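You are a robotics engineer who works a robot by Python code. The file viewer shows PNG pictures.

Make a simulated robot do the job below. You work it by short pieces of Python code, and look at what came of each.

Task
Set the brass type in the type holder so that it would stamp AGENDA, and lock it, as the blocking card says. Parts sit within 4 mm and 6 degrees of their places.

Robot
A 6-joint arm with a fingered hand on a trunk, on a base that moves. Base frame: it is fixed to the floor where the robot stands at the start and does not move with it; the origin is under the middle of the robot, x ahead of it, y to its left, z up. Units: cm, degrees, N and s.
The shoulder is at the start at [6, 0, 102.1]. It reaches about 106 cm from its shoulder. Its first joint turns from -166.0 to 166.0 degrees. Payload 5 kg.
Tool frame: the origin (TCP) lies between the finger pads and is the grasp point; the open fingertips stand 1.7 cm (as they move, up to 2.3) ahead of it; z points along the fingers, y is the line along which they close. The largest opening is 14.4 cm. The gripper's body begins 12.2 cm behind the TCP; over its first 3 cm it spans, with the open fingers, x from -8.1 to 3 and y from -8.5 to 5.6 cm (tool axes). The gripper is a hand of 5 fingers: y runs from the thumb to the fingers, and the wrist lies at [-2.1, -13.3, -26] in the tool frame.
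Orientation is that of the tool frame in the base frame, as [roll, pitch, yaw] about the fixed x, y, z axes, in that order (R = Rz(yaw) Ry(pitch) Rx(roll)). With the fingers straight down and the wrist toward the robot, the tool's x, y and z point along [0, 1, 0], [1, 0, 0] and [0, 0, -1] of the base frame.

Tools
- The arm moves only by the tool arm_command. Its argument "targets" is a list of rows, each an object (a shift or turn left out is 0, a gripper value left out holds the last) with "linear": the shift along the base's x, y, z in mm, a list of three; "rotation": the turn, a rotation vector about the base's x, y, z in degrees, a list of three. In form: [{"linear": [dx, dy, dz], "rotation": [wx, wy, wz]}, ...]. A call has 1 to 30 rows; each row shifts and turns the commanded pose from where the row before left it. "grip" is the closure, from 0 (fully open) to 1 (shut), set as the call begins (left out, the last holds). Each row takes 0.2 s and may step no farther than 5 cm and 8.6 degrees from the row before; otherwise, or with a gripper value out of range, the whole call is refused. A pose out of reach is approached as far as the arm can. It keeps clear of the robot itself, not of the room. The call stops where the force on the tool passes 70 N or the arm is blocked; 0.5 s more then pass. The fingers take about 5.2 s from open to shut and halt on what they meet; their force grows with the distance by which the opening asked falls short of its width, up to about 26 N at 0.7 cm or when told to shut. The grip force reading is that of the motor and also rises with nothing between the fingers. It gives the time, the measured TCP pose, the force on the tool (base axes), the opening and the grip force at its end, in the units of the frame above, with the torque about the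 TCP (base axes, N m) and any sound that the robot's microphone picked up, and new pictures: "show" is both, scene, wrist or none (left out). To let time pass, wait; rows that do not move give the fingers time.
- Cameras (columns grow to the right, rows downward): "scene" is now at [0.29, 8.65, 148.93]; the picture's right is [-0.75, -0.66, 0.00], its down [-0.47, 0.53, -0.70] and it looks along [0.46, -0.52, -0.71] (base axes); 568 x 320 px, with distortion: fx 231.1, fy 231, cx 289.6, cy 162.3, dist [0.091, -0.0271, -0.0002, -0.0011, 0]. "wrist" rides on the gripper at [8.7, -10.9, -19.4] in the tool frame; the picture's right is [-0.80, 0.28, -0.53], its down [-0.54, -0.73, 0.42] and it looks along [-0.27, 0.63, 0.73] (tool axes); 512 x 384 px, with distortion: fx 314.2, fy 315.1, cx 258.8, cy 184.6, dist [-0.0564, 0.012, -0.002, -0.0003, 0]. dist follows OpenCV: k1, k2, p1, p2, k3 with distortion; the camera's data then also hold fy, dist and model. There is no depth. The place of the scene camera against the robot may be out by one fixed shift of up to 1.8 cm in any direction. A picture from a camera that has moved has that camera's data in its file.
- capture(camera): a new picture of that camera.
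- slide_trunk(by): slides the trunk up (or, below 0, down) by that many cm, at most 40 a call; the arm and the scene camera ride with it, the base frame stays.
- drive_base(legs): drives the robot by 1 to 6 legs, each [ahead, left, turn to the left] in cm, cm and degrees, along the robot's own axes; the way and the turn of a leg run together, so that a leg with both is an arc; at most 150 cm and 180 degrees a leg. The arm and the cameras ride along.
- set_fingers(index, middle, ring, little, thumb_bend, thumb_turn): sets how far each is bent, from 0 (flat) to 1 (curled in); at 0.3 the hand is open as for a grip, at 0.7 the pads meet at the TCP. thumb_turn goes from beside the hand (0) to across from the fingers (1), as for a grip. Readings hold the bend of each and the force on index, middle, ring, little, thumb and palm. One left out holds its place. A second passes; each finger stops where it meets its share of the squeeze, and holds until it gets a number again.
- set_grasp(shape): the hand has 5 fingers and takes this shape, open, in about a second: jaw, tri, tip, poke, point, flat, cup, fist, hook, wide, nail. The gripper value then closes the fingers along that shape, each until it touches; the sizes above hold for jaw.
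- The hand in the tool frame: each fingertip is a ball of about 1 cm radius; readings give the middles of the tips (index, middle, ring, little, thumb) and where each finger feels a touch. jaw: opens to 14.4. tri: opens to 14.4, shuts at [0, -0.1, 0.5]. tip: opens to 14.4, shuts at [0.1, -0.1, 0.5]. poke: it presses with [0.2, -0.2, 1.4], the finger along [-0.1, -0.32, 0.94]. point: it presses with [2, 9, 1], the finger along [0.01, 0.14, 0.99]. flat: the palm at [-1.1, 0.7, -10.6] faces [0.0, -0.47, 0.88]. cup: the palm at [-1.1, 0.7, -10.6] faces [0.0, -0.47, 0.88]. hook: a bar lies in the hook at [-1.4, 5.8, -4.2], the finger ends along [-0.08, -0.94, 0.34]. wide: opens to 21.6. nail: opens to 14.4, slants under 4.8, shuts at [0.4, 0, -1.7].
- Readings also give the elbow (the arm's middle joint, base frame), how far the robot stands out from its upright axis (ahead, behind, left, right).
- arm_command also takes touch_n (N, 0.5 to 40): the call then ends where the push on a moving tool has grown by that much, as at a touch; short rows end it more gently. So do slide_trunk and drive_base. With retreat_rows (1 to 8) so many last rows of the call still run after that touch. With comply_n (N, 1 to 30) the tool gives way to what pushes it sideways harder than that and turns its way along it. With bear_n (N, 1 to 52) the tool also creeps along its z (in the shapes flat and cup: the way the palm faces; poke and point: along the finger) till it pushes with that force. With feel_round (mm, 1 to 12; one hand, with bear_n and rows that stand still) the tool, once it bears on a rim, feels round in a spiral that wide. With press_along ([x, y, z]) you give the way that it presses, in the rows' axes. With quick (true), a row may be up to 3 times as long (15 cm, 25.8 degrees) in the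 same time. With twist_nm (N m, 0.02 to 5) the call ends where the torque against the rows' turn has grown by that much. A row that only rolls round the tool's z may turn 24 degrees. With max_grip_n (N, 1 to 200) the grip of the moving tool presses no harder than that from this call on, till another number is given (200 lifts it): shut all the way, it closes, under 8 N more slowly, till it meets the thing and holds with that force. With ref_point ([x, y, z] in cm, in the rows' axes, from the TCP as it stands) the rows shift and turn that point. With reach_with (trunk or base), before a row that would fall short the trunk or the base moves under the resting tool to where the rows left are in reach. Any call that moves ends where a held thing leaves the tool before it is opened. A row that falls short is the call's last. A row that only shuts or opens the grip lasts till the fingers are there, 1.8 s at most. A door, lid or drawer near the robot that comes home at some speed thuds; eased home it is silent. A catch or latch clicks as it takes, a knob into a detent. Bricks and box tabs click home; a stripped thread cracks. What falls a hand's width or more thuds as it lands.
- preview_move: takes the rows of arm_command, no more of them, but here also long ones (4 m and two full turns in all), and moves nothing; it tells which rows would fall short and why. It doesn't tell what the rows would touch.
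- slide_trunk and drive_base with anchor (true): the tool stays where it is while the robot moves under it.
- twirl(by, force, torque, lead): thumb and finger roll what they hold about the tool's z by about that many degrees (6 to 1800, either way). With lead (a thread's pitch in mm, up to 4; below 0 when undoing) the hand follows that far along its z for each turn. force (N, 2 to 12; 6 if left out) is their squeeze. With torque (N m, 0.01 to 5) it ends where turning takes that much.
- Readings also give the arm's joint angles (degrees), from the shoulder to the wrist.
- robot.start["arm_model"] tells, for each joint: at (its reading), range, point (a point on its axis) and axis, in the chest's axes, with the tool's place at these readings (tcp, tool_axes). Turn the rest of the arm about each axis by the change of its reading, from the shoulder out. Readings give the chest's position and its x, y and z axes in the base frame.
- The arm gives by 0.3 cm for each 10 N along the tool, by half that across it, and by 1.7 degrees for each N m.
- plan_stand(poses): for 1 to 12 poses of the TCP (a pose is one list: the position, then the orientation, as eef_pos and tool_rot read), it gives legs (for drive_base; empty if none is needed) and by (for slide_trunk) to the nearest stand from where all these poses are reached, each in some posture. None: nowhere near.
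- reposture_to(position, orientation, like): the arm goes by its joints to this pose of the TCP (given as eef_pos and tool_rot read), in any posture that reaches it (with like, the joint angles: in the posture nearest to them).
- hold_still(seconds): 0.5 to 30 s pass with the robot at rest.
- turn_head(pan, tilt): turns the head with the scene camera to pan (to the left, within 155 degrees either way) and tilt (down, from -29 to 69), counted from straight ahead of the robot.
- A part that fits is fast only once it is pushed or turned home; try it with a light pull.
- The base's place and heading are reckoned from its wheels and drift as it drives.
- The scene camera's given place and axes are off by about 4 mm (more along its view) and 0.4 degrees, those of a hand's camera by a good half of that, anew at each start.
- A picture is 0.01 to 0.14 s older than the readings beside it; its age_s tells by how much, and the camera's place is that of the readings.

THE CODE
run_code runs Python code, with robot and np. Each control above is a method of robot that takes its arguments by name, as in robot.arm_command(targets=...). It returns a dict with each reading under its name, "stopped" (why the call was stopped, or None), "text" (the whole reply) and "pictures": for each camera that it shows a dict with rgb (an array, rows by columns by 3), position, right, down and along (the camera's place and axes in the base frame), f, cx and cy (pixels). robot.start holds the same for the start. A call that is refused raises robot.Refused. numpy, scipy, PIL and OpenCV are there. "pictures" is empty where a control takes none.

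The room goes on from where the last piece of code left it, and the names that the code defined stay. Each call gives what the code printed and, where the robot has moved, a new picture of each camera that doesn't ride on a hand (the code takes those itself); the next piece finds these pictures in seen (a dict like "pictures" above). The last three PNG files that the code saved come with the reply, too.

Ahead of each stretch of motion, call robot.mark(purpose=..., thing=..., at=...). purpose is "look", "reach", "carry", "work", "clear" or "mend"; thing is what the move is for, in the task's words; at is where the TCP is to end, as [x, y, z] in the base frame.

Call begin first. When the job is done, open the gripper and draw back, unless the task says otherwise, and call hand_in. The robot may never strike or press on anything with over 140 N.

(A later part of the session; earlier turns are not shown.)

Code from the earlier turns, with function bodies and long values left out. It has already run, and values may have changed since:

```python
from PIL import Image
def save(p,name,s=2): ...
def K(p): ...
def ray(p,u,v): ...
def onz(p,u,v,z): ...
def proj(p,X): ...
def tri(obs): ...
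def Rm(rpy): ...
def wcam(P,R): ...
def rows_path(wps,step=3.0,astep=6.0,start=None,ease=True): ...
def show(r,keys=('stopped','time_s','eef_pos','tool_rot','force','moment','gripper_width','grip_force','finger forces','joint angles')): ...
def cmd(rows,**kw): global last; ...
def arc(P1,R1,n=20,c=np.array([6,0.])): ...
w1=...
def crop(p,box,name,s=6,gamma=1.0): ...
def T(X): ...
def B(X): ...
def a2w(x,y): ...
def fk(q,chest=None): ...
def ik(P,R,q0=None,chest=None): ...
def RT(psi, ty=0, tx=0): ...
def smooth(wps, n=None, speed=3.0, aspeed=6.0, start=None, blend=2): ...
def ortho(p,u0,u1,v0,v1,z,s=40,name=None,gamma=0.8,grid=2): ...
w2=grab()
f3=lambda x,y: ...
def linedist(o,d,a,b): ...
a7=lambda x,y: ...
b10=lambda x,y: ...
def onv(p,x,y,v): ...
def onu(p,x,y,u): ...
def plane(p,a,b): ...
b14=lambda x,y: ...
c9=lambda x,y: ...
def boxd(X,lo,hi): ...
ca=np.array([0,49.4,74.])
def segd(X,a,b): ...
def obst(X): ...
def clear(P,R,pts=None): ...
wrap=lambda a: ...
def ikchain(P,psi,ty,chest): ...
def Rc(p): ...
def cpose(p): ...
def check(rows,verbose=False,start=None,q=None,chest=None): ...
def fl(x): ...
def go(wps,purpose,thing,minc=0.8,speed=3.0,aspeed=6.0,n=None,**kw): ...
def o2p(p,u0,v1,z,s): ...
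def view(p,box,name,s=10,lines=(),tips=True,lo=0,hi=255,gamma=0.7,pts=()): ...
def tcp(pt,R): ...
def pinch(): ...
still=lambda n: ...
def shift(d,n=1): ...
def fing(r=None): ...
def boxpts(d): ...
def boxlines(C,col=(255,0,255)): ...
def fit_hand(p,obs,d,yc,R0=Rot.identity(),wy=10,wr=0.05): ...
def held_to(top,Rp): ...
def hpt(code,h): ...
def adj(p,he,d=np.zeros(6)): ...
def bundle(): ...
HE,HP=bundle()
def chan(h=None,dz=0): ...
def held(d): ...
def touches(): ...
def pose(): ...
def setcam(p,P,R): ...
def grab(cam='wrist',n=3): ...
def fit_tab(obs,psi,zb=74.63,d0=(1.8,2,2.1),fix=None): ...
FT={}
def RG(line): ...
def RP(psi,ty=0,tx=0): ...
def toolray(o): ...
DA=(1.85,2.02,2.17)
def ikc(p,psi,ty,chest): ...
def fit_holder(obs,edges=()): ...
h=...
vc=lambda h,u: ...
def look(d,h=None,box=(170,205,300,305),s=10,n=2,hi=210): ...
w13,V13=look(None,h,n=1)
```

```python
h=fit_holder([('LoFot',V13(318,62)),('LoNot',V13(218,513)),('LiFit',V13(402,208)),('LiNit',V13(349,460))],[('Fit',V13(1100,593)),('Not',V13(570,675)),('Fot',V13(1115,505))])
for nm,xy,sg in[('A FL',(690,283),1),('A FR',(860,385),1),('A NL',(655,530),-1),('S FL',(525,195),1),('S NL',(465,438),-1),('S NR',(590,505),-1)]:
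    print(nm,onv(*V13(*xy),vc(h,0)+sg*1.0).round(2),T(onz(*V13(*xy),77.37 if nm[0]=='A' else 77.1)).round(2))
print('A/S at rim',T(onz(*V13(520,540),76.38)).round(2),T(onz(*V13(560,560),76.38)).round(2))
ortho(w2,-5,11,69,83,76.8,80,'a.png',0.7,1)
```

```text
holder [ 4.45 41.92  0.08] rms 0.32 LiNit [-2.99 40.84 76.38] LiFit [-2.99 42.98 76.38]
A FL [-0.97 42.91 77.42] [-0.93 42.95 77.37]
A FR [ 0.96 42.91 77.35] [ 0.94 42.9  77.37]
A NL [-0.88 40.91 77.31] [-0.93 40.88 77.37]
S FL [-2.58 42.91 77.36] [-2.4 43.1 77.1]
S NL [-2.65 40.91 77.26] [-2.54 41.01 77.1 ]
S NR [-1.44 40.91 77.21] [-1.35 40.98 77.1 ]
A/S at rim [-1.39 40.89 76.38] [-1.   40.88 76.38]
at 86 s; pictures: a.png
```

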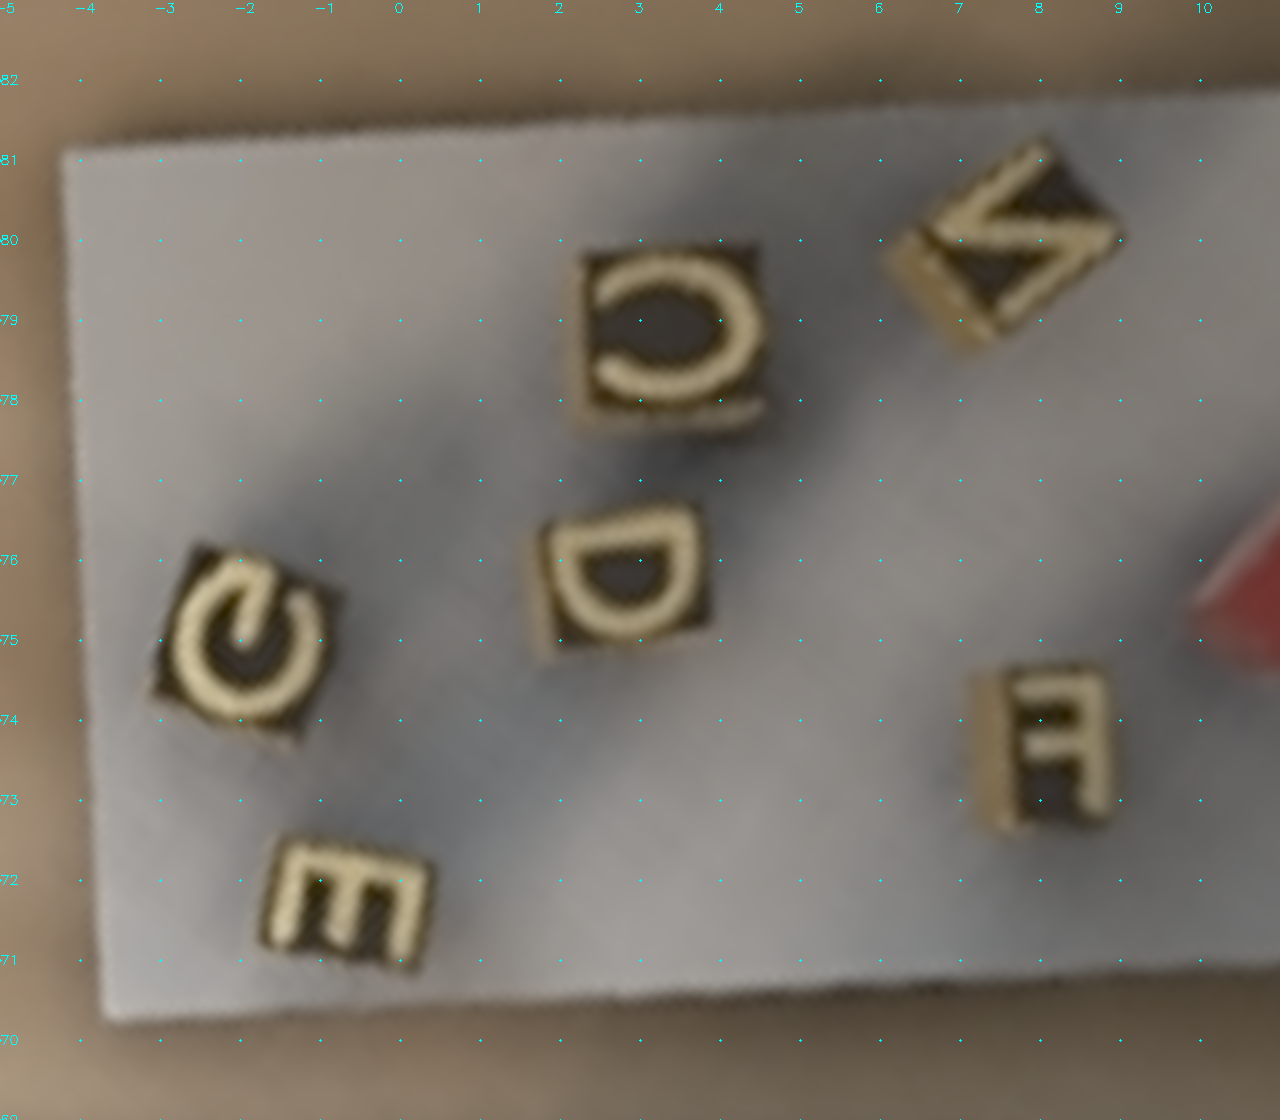

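```python
LINE=(0.8,3.72,0.17);PIN=np.array([0.5,0.55,.5])
for ty in(2,4,6,8):
    R=RP(-82.5,ty);print(ty,clear(B(tcp((2.82,75.78,76.5),R)),R))
R=RP(-82.5,5)
robot.mark(purpose='clear',thing='letter A',at=fl(pose()[0]+[0,0,18]))
last=robot.slide_trunk(by=18);show(last)
robot.mark(purpose='reach',thing='letter D',at=fl(B(tcp((2.82,75.78,80),R))))
d=B([0,7.8,0]);last=robot.drive_base(legs=[[float(d[0]),float(d[1]),0]]);show(last);print(last['robot x, y, heading'])
last=robot.set_fingers(thumb_bend=0.67);fing()
w14=grab(n=2);crop(w14,(0,0,512,384),'w.png',2,0.8)
cardl=[(B([[-8,49,74],[-8,65.3,97],[33,65.9,96.7],[33,50,74],[-8,49,74]]),(255,0,255))]
_=view(w14,(0,0,512,384),'w.png',3,lines=cardl+chan(),tips=False)
```

```text
2 (1.4, 'sill', 'cam')
4 (1.8, 'sill', 'cam')
6 (2.0, 'card', 'flange')
8 (1.3, 'card', 'flange')
{'stopped': None, 'time_s': 89.2, 'eef_pos': [34.63, -23.12, 96.16], 'tool_rot': [172.7, 11.4, 45.6], 'force': [-0.2, 0.1, 0.1], 'moment': [0.01, -0.01, 0.01], 'gripper_width': 4.01, 'grip_force': 0.1, 'finger forces': [0.0, 0.0, 0.0, 0.0, 0.0, 0.0], 'joint angles': [43.6, -18.8, 0.0, 138.0, -34.3, 21.1, 14.9]}
{'stopped': None, 'time_s': 90.4, 'eef_pos': [41.01, -27.26, 96.18], 'tool_rot': [172.5, 11.5, 45.5], 'force': [0.4, 1.0, 0.0], 'moment': [0.02, -0.04, 0.01], 'gripper_width': 4.01, 'grip_force': 0.0, 'finger forces': [0.1, 0.0, 0.0, 0.1, 0.0, 0.0], 'joint angles': [43.6, -19.0, 0.0, 138.3, -34.8, 20.8, 15.6]}
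[3.65, 6.66, -0.1]
t 91.2 w 3.43 gf 0.0 [0.58, 1.0, 1.0, 1.0, 0.67, 1.0] [0.0, 0.1, 0.0, 0.0, 0.0, 0.1] [0.83, 3.1, 0.49] [-1.24, -0.29, -8.29] [-0.14, -1.72, 0.39] None
at 91 s; pictures: scene, w.png
```

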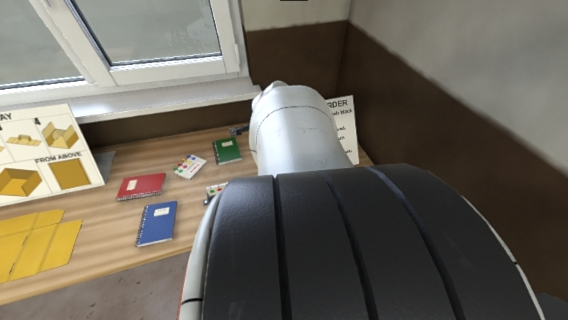

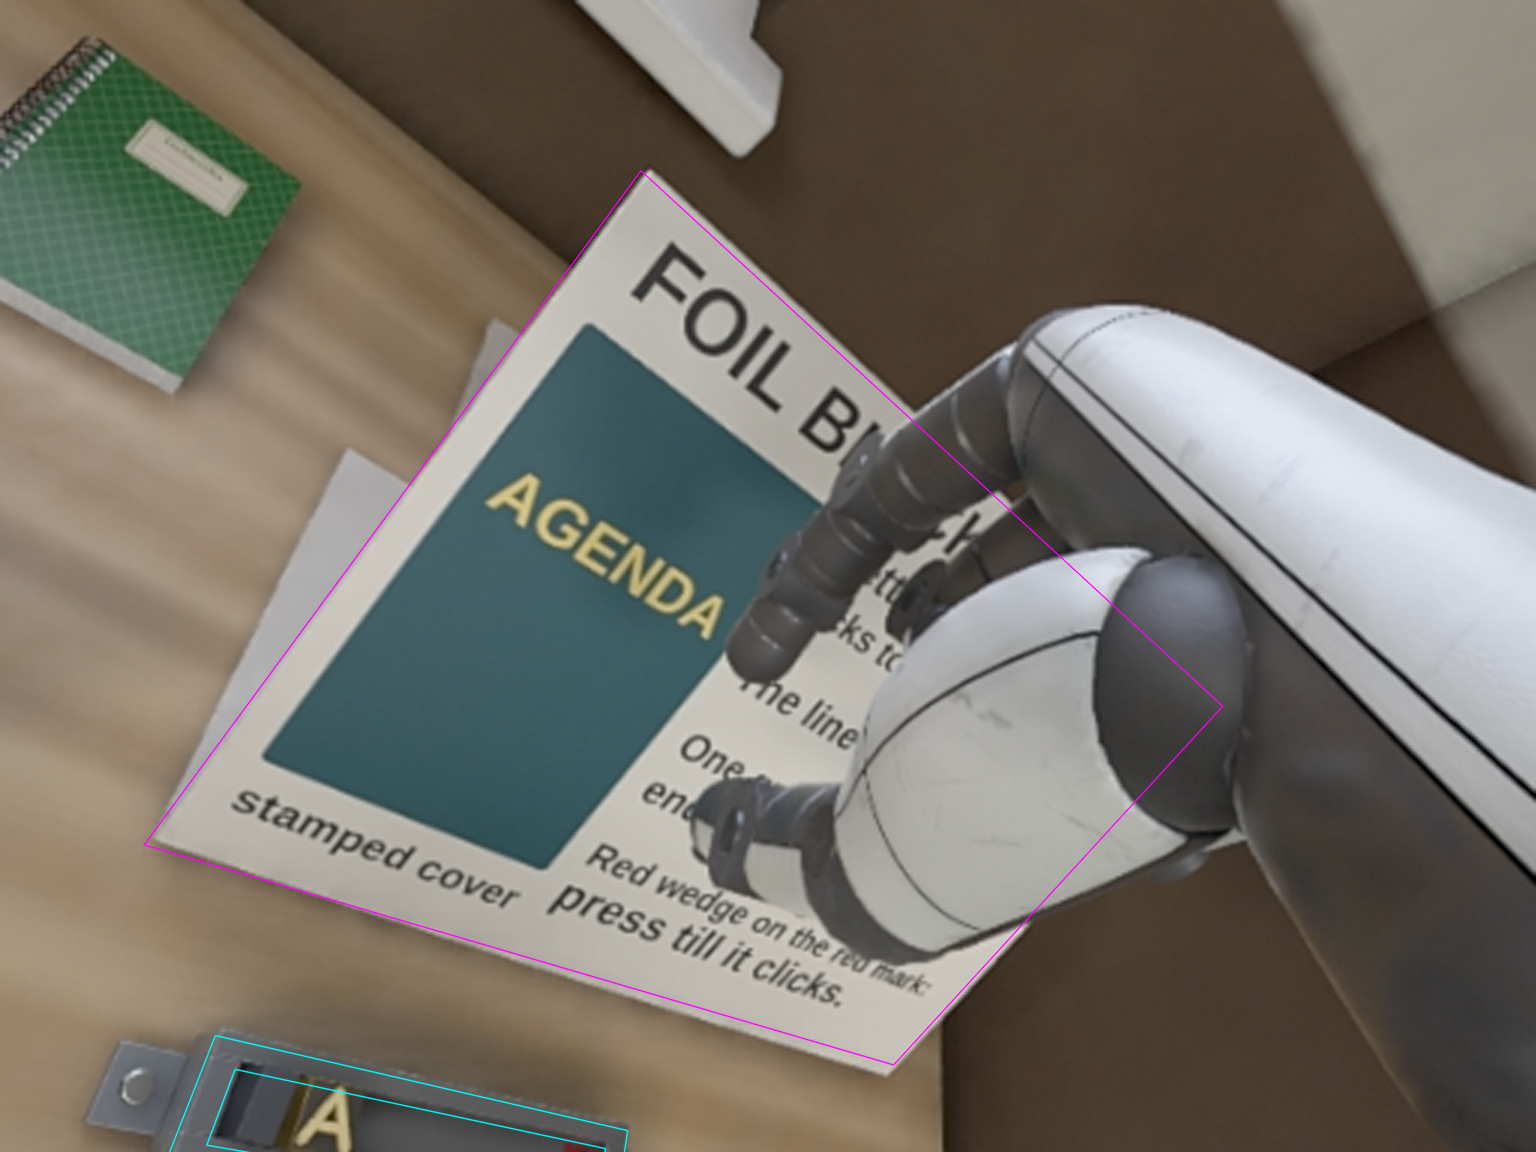

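```python
print('sill fb',T(tri([(w14,*f3(740,158)),(w1,*f3(357,162)),(w2,*f3(55,484))])[0]).round(1),tri([(w14,*f3(740,158)),(w1,*f3(357,162)),(w2,*f3(55,484))])[1])
print('sill ft',onv(w14,*f3(777,128),85.6).round(1),onu(w14,*f3(777,128),-.2).round(1),'rear top',onu(w14,*f3(783,70),-.2).round(1),onv(w14,*f3(783,70),91.7).round(1),'reveal',onv(w14,*f3(752,37),91.7).round(1))
print('card TL',T(tri([(w14,*f3(650,168)),(w1,*f3(101,400))])[0]).round(1))
n1,c1=plane(w14,f3(650,168),f3(915,408));n2,c2=plane(w2,f3(375,1150),f3(850,662))
for u in(-8,10,30): print('card top',np.linalg.solve(np.array([n1,n2,[1,0,0]]),[c1,c2,u]).round(1))
def down_path(u,v,R,zs=(100,96,92,88,84),zend=79.5):
    # v offsets that keep the hand clear of card, sill and wall on the way down
    out=[]
    for z in zs:
        c=[(min(clear(B(tcp((u,v+dv,z),R)),R)[0],2.6)-0.05*abs(dv),dv) for dv in np.arange(-3,7,.5)]
        out.append((tcp((u,v+max(c)[1],z),R),R));print(z,np.round(max(c),1),end='; ')
    print();return out+[(tcp((u,v,zend),R),R)]
wp=[((2,58,102),RP(-30,-8)),((3,68,103),RP(-62,0))]+down_path(2.9,75.85,R)
check(smooth([(B(p),R_) for p,R_ in wp]),True)
```

```text
sill fb [-0.2 85.6 90.3] [array([-0. , -0.5]), array([-0.6,  0.3]), array([ 1.3, -0.7])]
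sill ft [-0.  85.6 92.8] [-0.2 85.  93.1] rear top [-0.2 92.2 92.7] [-0.3 91.7 92.9] reveal [-2.7 91.7 92.9]
card TL [-7.9 65.1 97.4]
card top [-8.  65.3 97.3]
card top [10.  65.6 97.3]
card top [30.  66.1 97.2]
100 [2.6 0. ]; 96 [2.6 0. ]; 92 [2.5 1.5]; 88 [2.5 2.5]; 84 [2.5 2.5]; 
0 [ 0.3 49.9 96.5] [ 43 -18   0 137 -39  23  21] 0.0 (8.9, 'card', 'idx')
1 [ 0.6 51.1 97.3] [ 41 -16   0 134 -45  27  29] 0.0 (8.4, 'card', 'idx')
2 [ 0.9 52.7 98.4] [ 39 -13   0 129 -50  33  35] 0.0 (7.8, 'card', 'idx')
3 [ 1.2 54.2 99.4] [ 38  -9   0 124 -53  40  40] 0.0 (7.2, 'card', 'idx')
4 [  1.5  55.8 100.5] [ 37  -6   0 119 -55  46  43] 0.0 (6.8, 'card', 'tip')
5 [  1.9  57.4 101.6] [ 36  -2   0 113 -57  53  45] 0.0 (6.2, 'card', 'tip')
6 [  2.1  59.  102.1] [ 35   2   0 108 -58  58  48] 0.0 (5.3, 'card', 'load')
7 [  2.3  60.8 102.3] [ 35   5   0 104 -60  62  52] 0.0 (4.0, 'card', 'load')
8 [  2.5  62.6 102.5] [ 34   9   0  99 -61  67  55] 0.0 (2.9, 'card', 'load')
9 [  2.6  64.3 102.6] [ 34  13   0  93 -62  72  58] 0.0 (2.5, 'card', 'load')
10 [  2.8  66.1 102.8] [ 34  17   0  88 -63  77  60] 0.0 (2.8, 'card', 'load')
11 [  3.   67.9 103. ] [ 34  22   0  81 -64  82  62] 0.0 (3.7, 'card', 'load')
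12 [  2.8  69.9 102.3] [ 33  26   0  75 -66  87  65] 0.0 (4.5, 'card', 'load')
13 [  2.6  71.9 101.6] [ 33  32   0  68 -68  92  67] 0.0 (5.8, 'card', 'load')
14 [  2.4  73.9 100.9] [ 33  38   0  60 -69  98  69] 0.0 (7.1, 'wall', 'cam')
15 [ 2.3 75.4 99.6] [ 32  42   0  54 -71 102  70] 0.0 (5.2, 'wall', 'cam')
16 [ 2.3 75.4 96.6] [ 32  43   0  58 -69  98  74] 0.0 (3.7, 'card', 'curl')
17 [ 2.3 76.3 93.9] [ 32  45   0  57 -69  96  76] 0.0 (2.6, 'card', 'curl')
18 [ 2.3 77.2 91.1] [ 32  48   0  56 -68  94  79] 0.0 (3.3, 'card', 'curl')
19 [ 2.3 77.9 88.3] [ 32  51   0  55 -67  92  81] 0.0 (2.7, 'card', 'palm')
20 [ 2.3 77.9 85.4] [ 32  52   0  57 -67  89  84] 0.0 (2.6, 'card', 'palm')
21 [ 2.3 76.9 82.7] [ 32  52   0  62 -66  85  88] 0.0 (1.8, 'card', 'palm')
22 [ 2.3 75.9 80.8] [ 32  51   0  66 -66  82  92] 0.0 (0.9, 'card', 'palm')
23 [ 2.3 75.4 79.9] [ 32  51   0  67 -65  80  94] 0.0 (0.9, 'card', 'palm')
rows 24 worst (0.9, 'card', 'palm', 22) end (0.9, 'card', 'palm') [ 32  51   0  67 -65  80  94]
at 91 s; pictures: none, as the robot has not moved
```

```python
cb=np.array([0,65.6,97.35]);cL=np.linalg.norm(cb-ca);ce=(cb-ca)/cL;cn=np.array([0,-ce[2],ce[1]])
R=RP(-82.5,3.5)
wp=[((2,58,102),RP(-30,-8)),((3,68,103),RP(-62,0))]+down_path(2.9,75.85,R)[:-1]+[(tcp((2.9,76.7,79.6),R),R)]
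r=go(wp,'reach','letter D')
if r:
    fing();print(pinch());w15=grab(n=4);crop(w15,(0,0,512,384),'w.png',2,0.7);ortho(w15,-5,11,69,83,76.8,80,'a.png',0.7,1);O15=o2p(w15,-5,83,76.8,80)
```

```text
100 [2.6 0. ]; 96 [2.6 0. ]; 92 [2.5 1.5]; 88 [2.4 2. ]; 84 [2.3 2. ]; 
rows 24 worst (1.9, 'card', 'palm', 22) end (2.0, 'card', 'palm') [ 32  54   0  62 -66  84  90]
{'stopped': None, 'time_s': 97.2, 'eef_pos': [62.32, -43.72, 80.14], 'tool_rot': [178.3, -3.7, -37.7], 'force': [-0.6, -0.4, -0.6], 'moment': [0.03, 0.03, 0.0], 'gripper_width': 3.43, 'grip_force': 0.0, 'finger forces': [0.0, 0.0, 0.1, 0.0, 0.0, 0.0], 'joint angles': [32.4, 53.0, 0.0, 63.3, -65.9, 83.2, 89.8]}
t 97.2 w 3.43 gf 0.0 [0.58, 1.0, 1.0, 1.0, 0.67, 1.0] [0.0, 0.0, 0.1, 0.0, 0.0, 0.0] [0.83, 3.1, 0.49] [-1.24, -0.29, -8.29] [-0.14, -1.72, 0.39] None
[ 2.79 76.58 79.62]
at 97 s; pictures: scene, w.png, a.png
```

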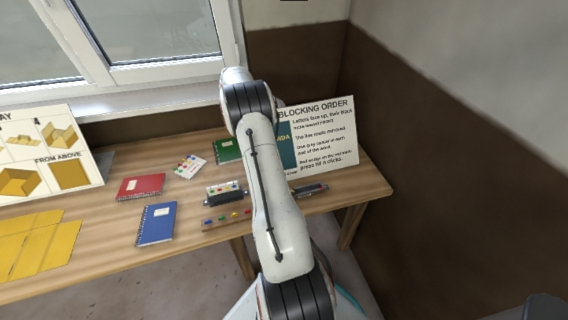

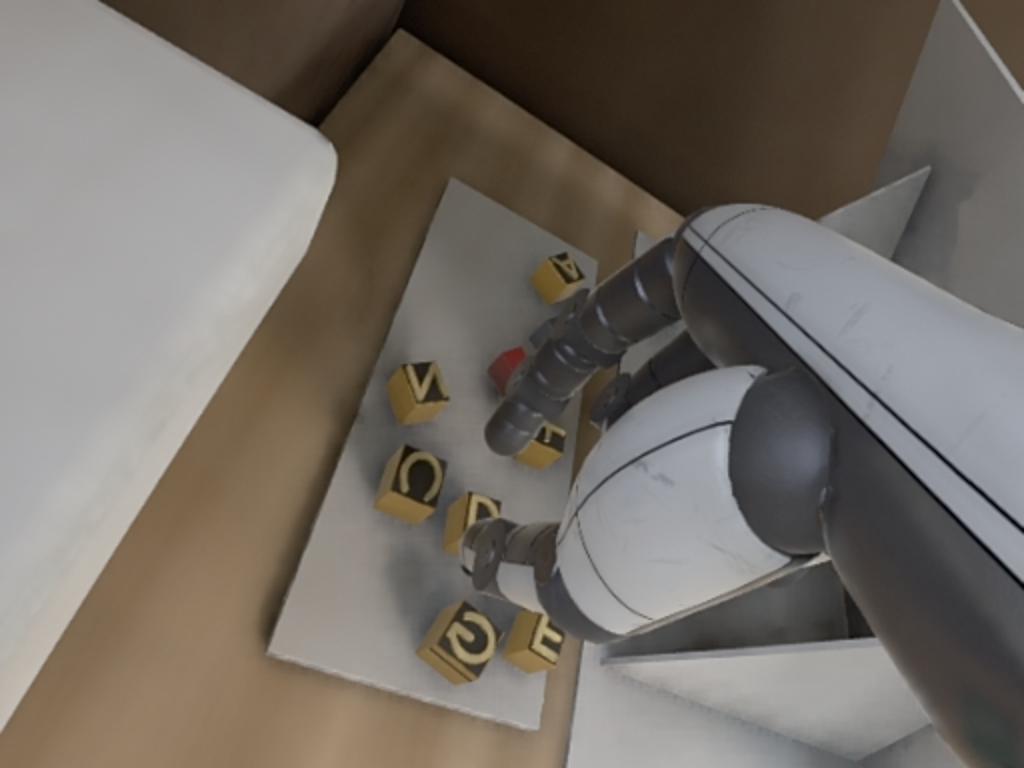

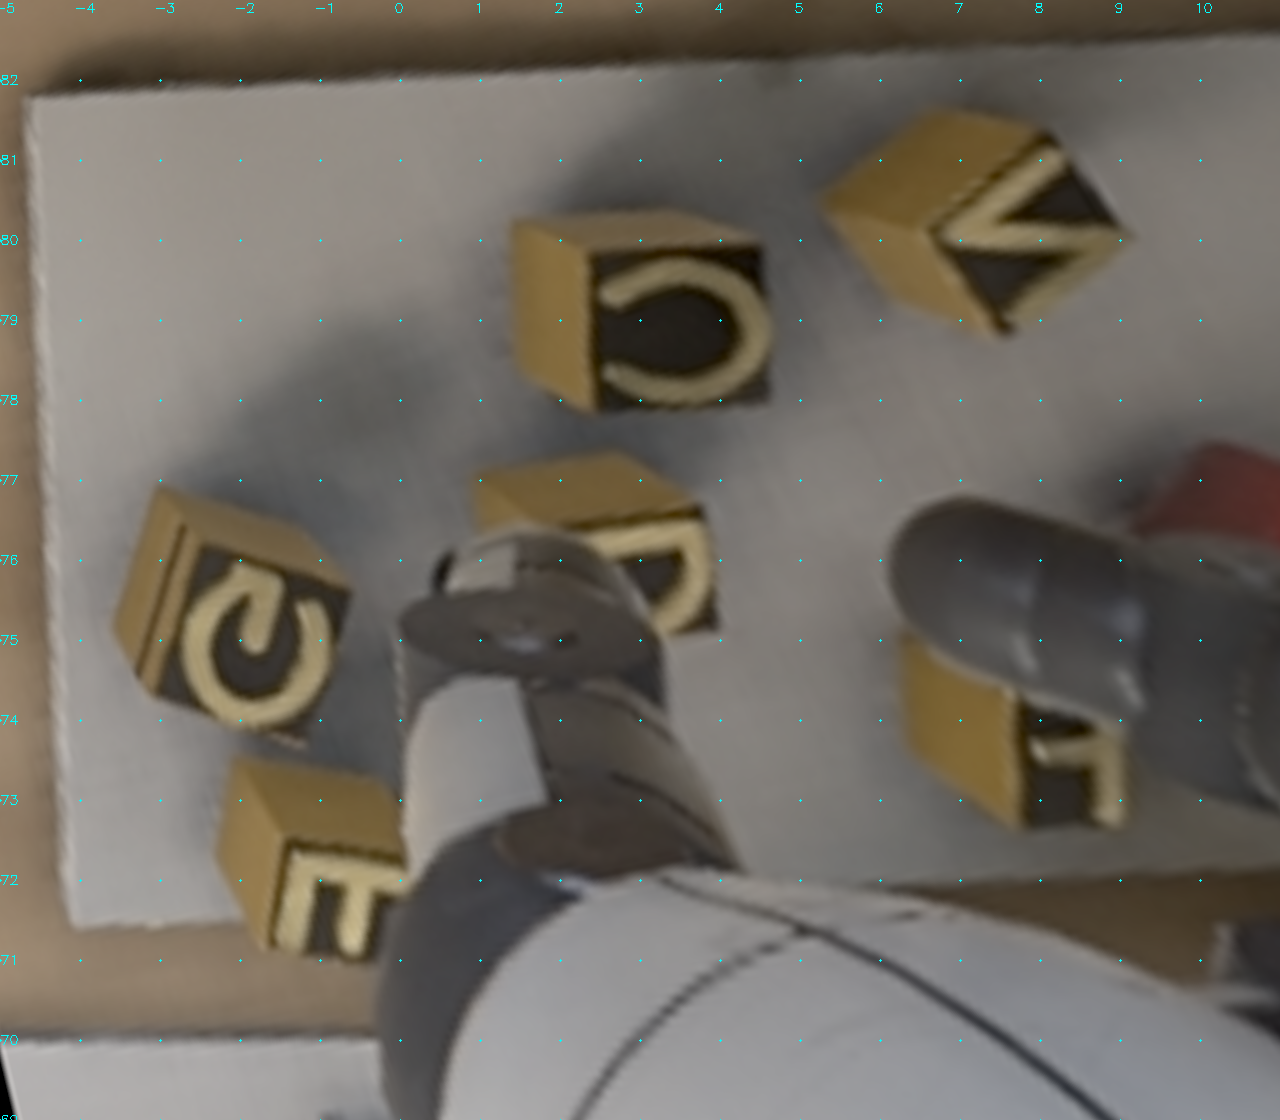

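```python
f2=lambda x,y:(x/2-.25,y/2-.25)
print('cam',T(w15['position']).round(1),'sill edge',[fl(T(onz(w15,*f2(*xy),92.9))) for xy in[(330,145),(0,650)]],[fl(T(onz(w15,*f2(*xy),90.2))) for xy in[(310,245),(0,730)]])
print('strut top',onu(w15,*f2(930,168),23.7).round(1),onu(w15,*f2(880,640),0).round(1),T(onz(w15,*f2(603,662),74.3)).round(1))
FT['D']=fit_tab({0:O15(701,503),1:O15(721,631),7:O15(470,472),4:O15(617,452)},-82.5,d0=(1.6,2.02,2.17),fix=[.5,5,5])
FT['G']=fit_tab({0:O15(353,590),1:O15(305,745),2:O15(150,693),3:O15(200,541),7:O15(160,485),6:O15(112,630),4:O15(300,532)},-109,d0=(2,2.02,2.17),fix=[.5,5,5])
FT['N']=fit_tab({0:O15(1046,128),1:O15(1134,237),2:O15(1006,339),3:O15(924,232),7:O15(822,204),4:O15(936,107)},-51,d0=(1.6,2.02,2.17),fix=[.5,5,5])
FT['E']=fit_tab({2:O15(266,950),3:O15(283,838),7:O15(232,755),6:O15(216,858)},-98,d0=(1.4,2.02,2.17),fix=[.5,5,5])
x=FT['D'];R=RP(x[2],4.5)
r=go([(tcp((x[0],x[1]+.1,78.4),R),R),(tcp((x[0],x[1],76.48),R),R)],'reach','letter D',speed=0.7,aspeed=3,touch_n=4);fing();touches();print(pinch())
w16=grab(n=1);V16=view(w16,(190,190,305,340),'b.png',8,hi=200)
```

```text
cam [-8.7 84.4 99.6] sill edge [[-0.65, 85.85, 92.9], [-8.18, 85.62, 92.9]] [[-0.25, 85.64, 90.2], [-8.69, 85.65, 90.2]]
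strut top [23.7 62.3 91.9] [ 0.  64.2 86.1] [ 0.  67.2 74.3]
u,v,psi,w,l,h [  2.9   75.75 -81.69   1.61   2.02   2.14] rms 0.08
u,v,psi,w,l,h [  -1.82   74.93 -107.97    2.04    2.03    2.09] rms 0.19
u,v,psi,w,l,h [  7.91  80.06 -50.93   1.72   2.04   2.09] rms 0.2
u,v,psi,w,l,h [ -0.58  71.68 -98.72   1.42   2.02   2.18] rms 0.05
rows 7 worst (1.8, 'card', 'palm', 0) end (1.9, 'sill', 'cam') [ 32  53   0  68 -65  77  96]
{'stopped': None, 'time_s': 99.2, 'eef_pos': [61.61, -43.29, 76.78], 'tool_rot': [178.6, -4.4, -37.8], 'force': [-0.2, -0.3, -0.8], 'moment': [-0.01, 0.01, 0.0], 'gripper_width': 3.41, 'grip_force': 0.2, 'finger forces': [0.0, 0.1, 0.0, 0.0, 0.3, 0.0], 'joint angles': [32.6, 53.4, 0.0, 67.3, -65.2, 78.2, 95.1]}
t 99.2 w 3.41 gf 0.2 [0.58, 1.0, 1.0, 1.0, 0.66, 1.0] [0.0, 0.1, 0.0, 0.0, 0.3, 0.0] [0.83, 3.1, 0.49] [-1.24, -0.29, -8.29] [-0.14, -1.72, 0.39] [None, None, None, None, [0.09, -2.72, -0.18]]
touch at [None, None, None, None, [-0.43, 75.58, 76.93]]
[ 2.88 75.78 76.36]
at 99 s; pictures: scene, b.png
```

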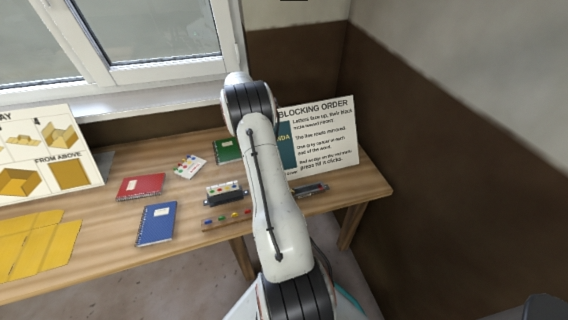

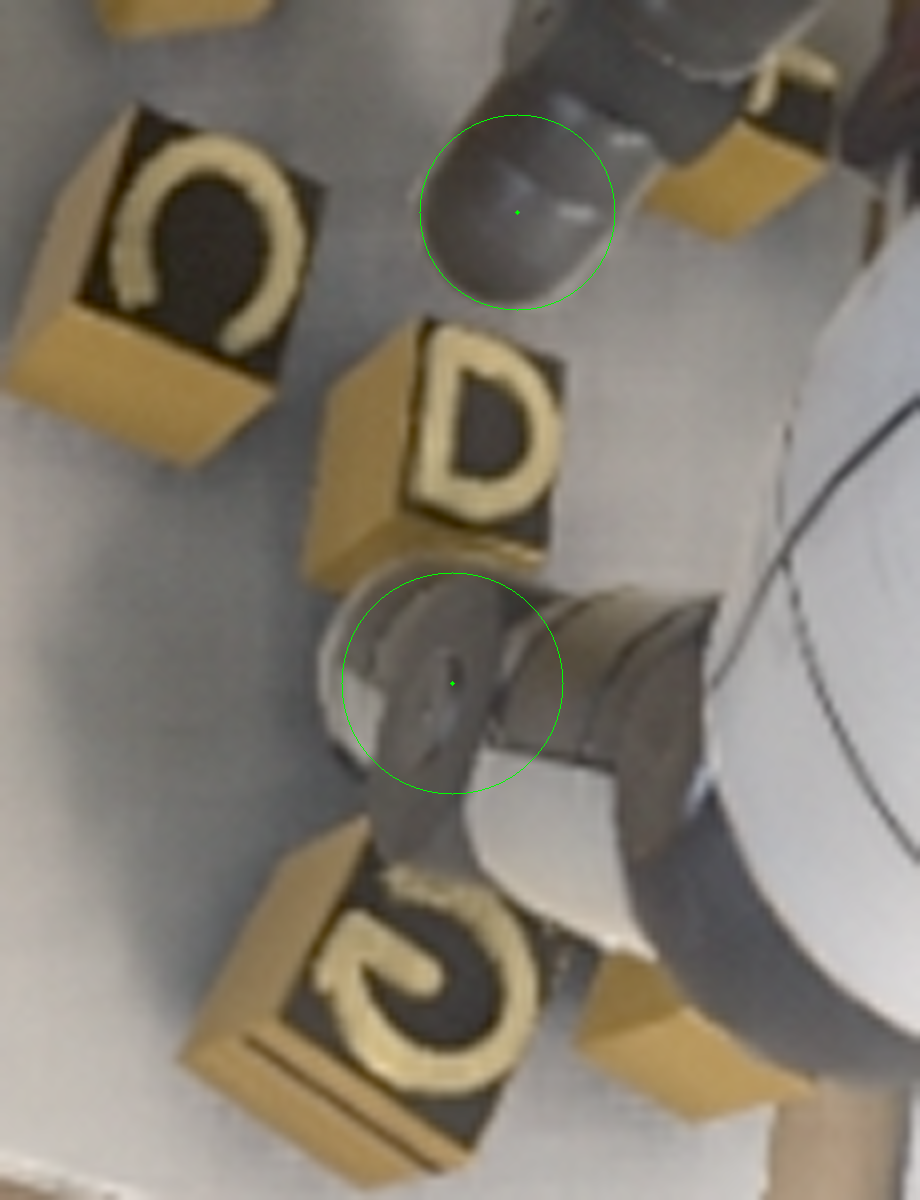

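```python
r=cmd(shift([.15,0.02,.1]))
last=robot.set_fingers(index=0.72);fing()
if last['finger forces'][0]<3: last=robot.hold_still(seconds=0.8);fing()
touches();print(pinch())
w16=grab(n=2);V16=view(w16,(210,205,290,295),'b.png',13,hi=220,tips=False)
```

```text
{'stopped': None, 'time_s': 99.9, 'eef_pos': [61.58, -43.42, 77.07], 'tool_rot': [178.6, -4.4, -37.8], 'force': [-1.0, -0.2, -0.4], 'moment': [0.0, 0.0, -0.03], 'gripper_width': 3.47, 'grip_force': 0.2, 'finger forces': [0.0, 0.0, 0.0, 0.0, 0.2, 0.1], 'joint angles': [32.6, 53.2, 0.0, 67.3, -65.2, 78.3, 95.0]}
t 101.2 w 2.36 gf 2.6 [0.65, 1.0, 1.0, 1.0, 0.66, 1.0] [3.3, 0.0, 0.0, 0.0, 3.2, 0.1] [0.96, 1.77, 0.61] [-1.24, -0.29, -8.29] [-0.05, -1.82, 0.53] [[0.8, 0.96, 0.62], None, None, None, [0.2, -1.02, 0.57]]
touch at [[3.44, 76.06, 76.55], None, None, None, [1.42, 75.61, 76.51]]
[ 3.   75.78 76.64]
at 101 s; pictures: scene, b.png
```

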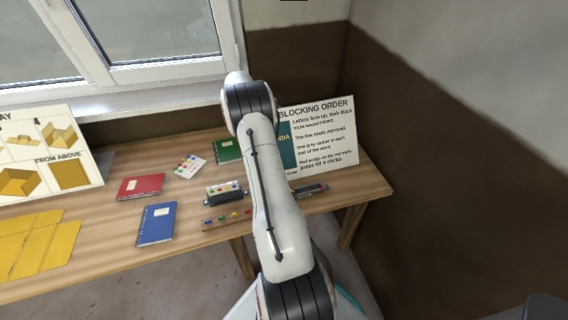

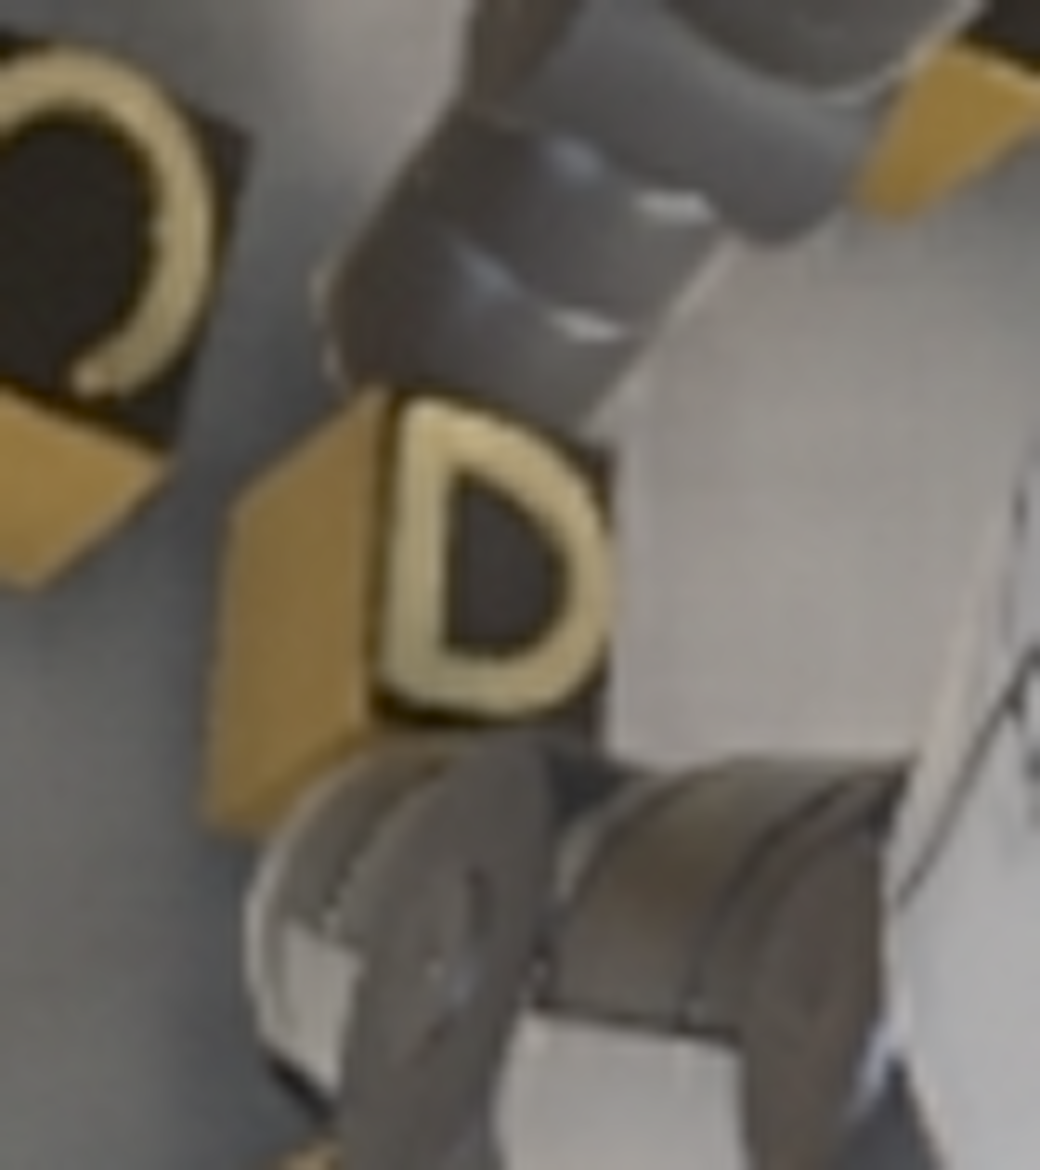

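```python
DD=(1.6,2.02,2.15);R=pose()[1];R0h=R.inv()*RT(FT['D'][2])
hp,hR,C=fit_hand(w16,{0:V16(388,380),1:V16(620,450),2:V16(603,775),3:V16(365,715),7:V16(200,830),4:V16(228,508)},DD,-0.03,R0h)
def up_path(offs):
    P,R=pose();Pt=T(P);return [(Pt+[0,dv,dz],R) for dv,dz in offs]
wp=up_path([(0.3,2.5),(1.8,6),(2.3,12),(1.3,17),(0,22)])+[((3,69,103),RP(-105,4.5)),((3,59,102),RP(-135,4.5)),held_to((2.1,42.5,86),RT(-178)),held_to((2.1,41.9,81),RT(-180))]
rows=smooth([(B(p),R_) for p,R_ in wp],speed=3,aspeed=7);check(rows,True)
r=go(wp,'carry','letter D',speed=3,aspeed=7)
if r:
    fing();w17,V17=look(DD,HP,(150,205,330,325),8,n=4);crop(w17,(0,0,512,384),'w.png',2,0.8)
```

```text
in hand [ 0.55  0.    0.09  1.    1.29 -2.61] res [-0.3  0.2  0.4 -0.1  0.7  0.1 -0.4  0.  -0.3 -0.2 -0.1  0.2  0.2  0.
  0.1 -0.1]
0 [ 2.4 75.4 78.1] [ 32  52   0  67 -65  79  94] 0.0 (2.3, 'card', 'palm')
1 [ 2.4 75.9 80.2] [ 32  52   0  65 -65  82  91] 0.0 (1.5, 'card', 'palm')
2 [ 2.4 77.  82.9] [ 32  52   0  61 -66  86  87] 0.0 (2.1, 'card', 'palm')
3 [ 2.4 77.3 85.8] [ 32  51   0  58 -67  89  83] 0.0 (2.2, 'card', 'palm')
4 [ 2.4 77.6 88.6] [ 32  50   0  56 -67  92  79] 0.0 (2.6, 'card', 'palm')
5 [ 2.4 77.1 91.5] [ 32  48   0  55 -68  95  77] 0.0 (3.2, 'wall', 'cam')
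6 [ 2.4 76.5 94.3] [ 32  46   0  55 -69  97  74] 0.0 (2.9, 'card', 'curl')
7 [ 2.4 75.8 97.2] [ 32  44   0  55 -70 100  71] 0.0 (4.2, 'card', 'curl')
8 [ 2.5 74.7 99.4] [ 32  42   0  54 -71 104  70] 0.0 (5.2, 'wall', 'cam')
9 [  2.6  72.8 100.6] [ 32  42   0  53 -75 111  71] 0.0 (5.9, 'wall', 'cam')
10 [  2.8  71.  101.8] [ 32  41   0  52 -78 119  71] 0.0 (4.8, 'card', 'tip')
11 [  3.   69.1 102.9] [ 33  41   0  51 -81 127  71] 0.0 (4.1, 'card', 'load')
12 [  3.   66.9 102.8] [ 33  40   0  54 -83 131  74] 0.0 (2.7, 'card', 'load')
13 [  3.   64.6 102.6] [ 34  38   0  57 -84 136  77] 0.0 (2.1, 'card', 'load')
14 [  3.   62.3 102.3] [ 34  36   0  59 -84 140  80] 0.0 (2.8, 'card', 'load')
15 [  3.   60.1 102.1] [ 35  35   0  62 -84 143  84] 0.0 (4.2, 'card', 'tip')
16 [  2.9  57.9 101. ] [ 36  33   0  66 -81 144  90] 0.0 (4.9, 'card', 'tip')
17 [ 2.7 55.9 98.9] [ 37  32   0  71 -76 141  98] 0.0 (5.4, 'card', 'tip')
18 [ 2.5 53.8 96.9] [ 38  31   0  76 -70 138 106] 0.0 (5.9, 'card', 'tip')
19 [ 2.4 51.7 94.9] [ 39  29   0  81 -65 134 114] 0.0 (6.3, 'card', 'thumb')
20 [ 2.2 49.6 92.9] [ 41  28   0  85 -59 130 122] 0.0 (6.8, 'card', 'thumb')
21 [ 2.  47.5 90.8] [ 42  27   0  90 -53 126 129] 0.0 (7.3, 'card', 'thumb')
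22 [ 1.8 45.5 88.8] [ 44  27   0  94 -48 121 136] 0.0 (7.8, 'card', 'thumb')
23 [ 1.6 43.4 86.8] [ 46  26   0  98 -42 116 142] 0.0 (8.4, 'card', 'thumb')
24 [ 1.6 42.4 84.2] [ 47  27   0 101 -38 111 146] 0.0 (7.8, 'card', 'thumb')
25 [ 1.6 42.2 82.1] [ 47  29   0 102 -36 108 149] 0.0 (6.7, 'card', 'thumb')
26 [ 1.6 42.1 81.1] [ 47  29   0 102 -35 106 150] 0.0 (6.3, 'card', 'thumb')
rows 27 worst (1.5, 'card', 'palm', 1) end (6.3, 'card', 'thumb') [ 47  29   0 102 -35 106 150]
rows 27 worst (1.5, 'card', 'palm', 1) end (6.3, 'card', 'thumb') [ 47  29   0 102 -35 106 150]
{'stopped': None, 'time_s': 107.0, 'eef_pos': [34.12, -24.57, 80.92], 'tool_rot': [177.2, -3.6, -138.1], 'force': [-0.5, 0.1, -0.6], 'moment': [-0.01, 0.0, 0.02], 'gripper_width': 2.26, 'grip_force': 6.6, 'finger forces': [6.4, 0.0, 0.0, 0.0, 6.4, 0.0], 'joint angles': [46.9, 30.3, 0.0, 101.6, -35.9, 106.4, 149.5]}
t 107.0 w 2.26 gf 6.6 [0.64, 1.0, 1.0, 1.0, 0.66, 1.0] [6.4, 0.0, 0.0, 0.0, 6.4, 0.0] [0.93, 1.89, 0.72] [-1.24, -0.29, -8.29] [-0.08, -1.68, 0.4] [[0.81, 1.24, 0.67], None, None, None, [0.24, -0.78, 0.43]]
at 107 s; pictures: scene, a.png, b.png, w.png
```

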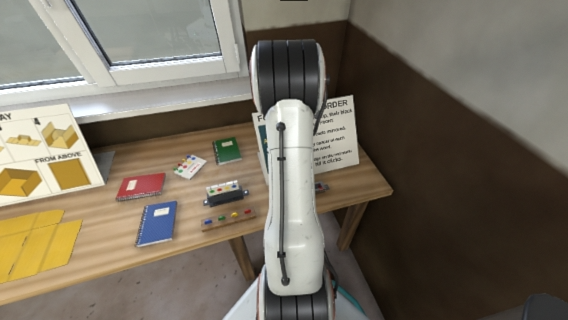

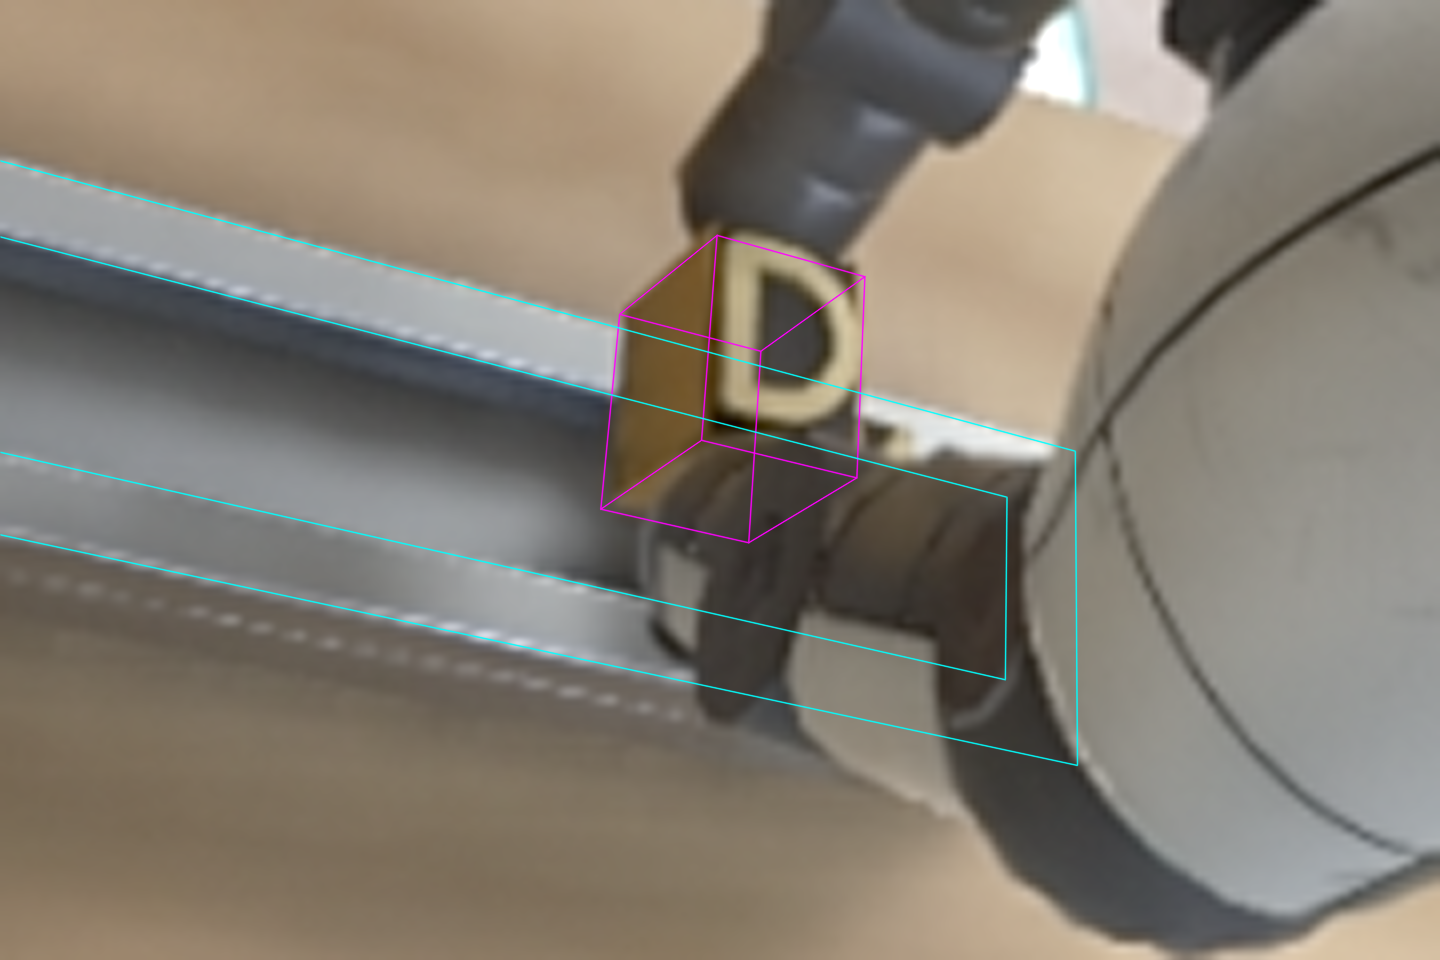

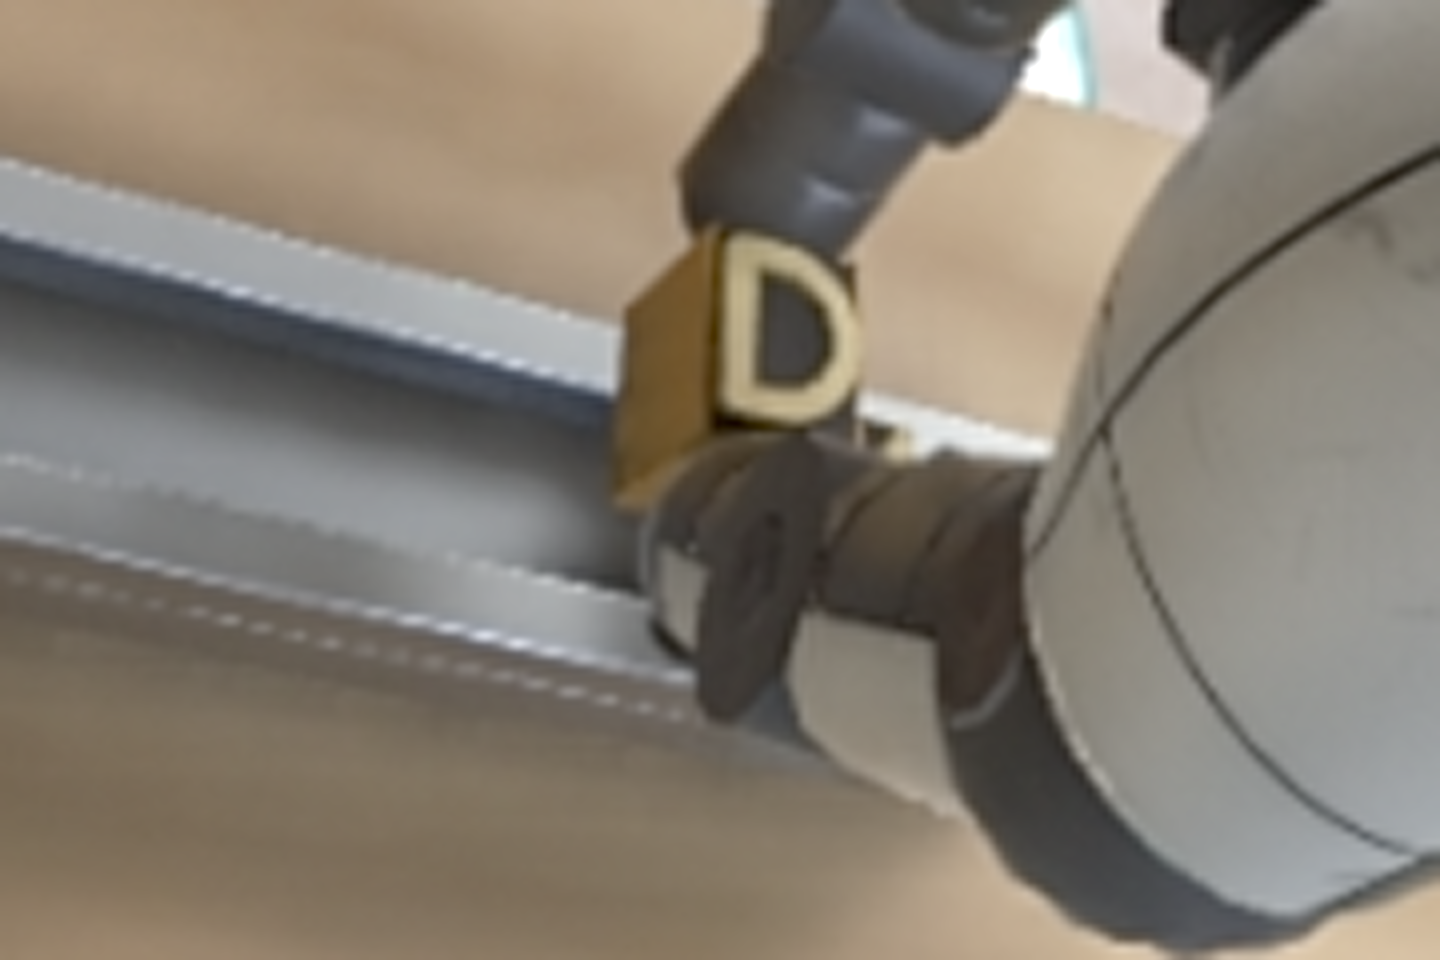

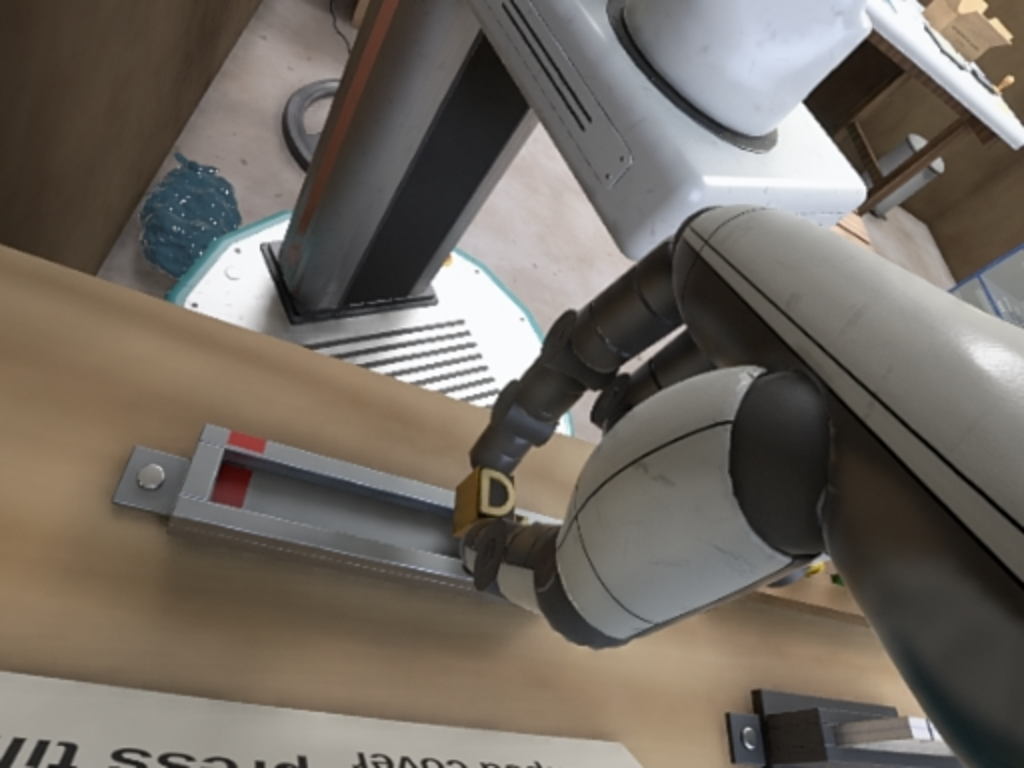

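```python
VA=view(w17,(75,205,155,280),'a.png',13,hi=220,tips=False);VB=view(w17,(210,205,290,295),'b.png',13,hi=190,tips=False)
```

```text
at 107 s; pictures: a.png, b.png
```

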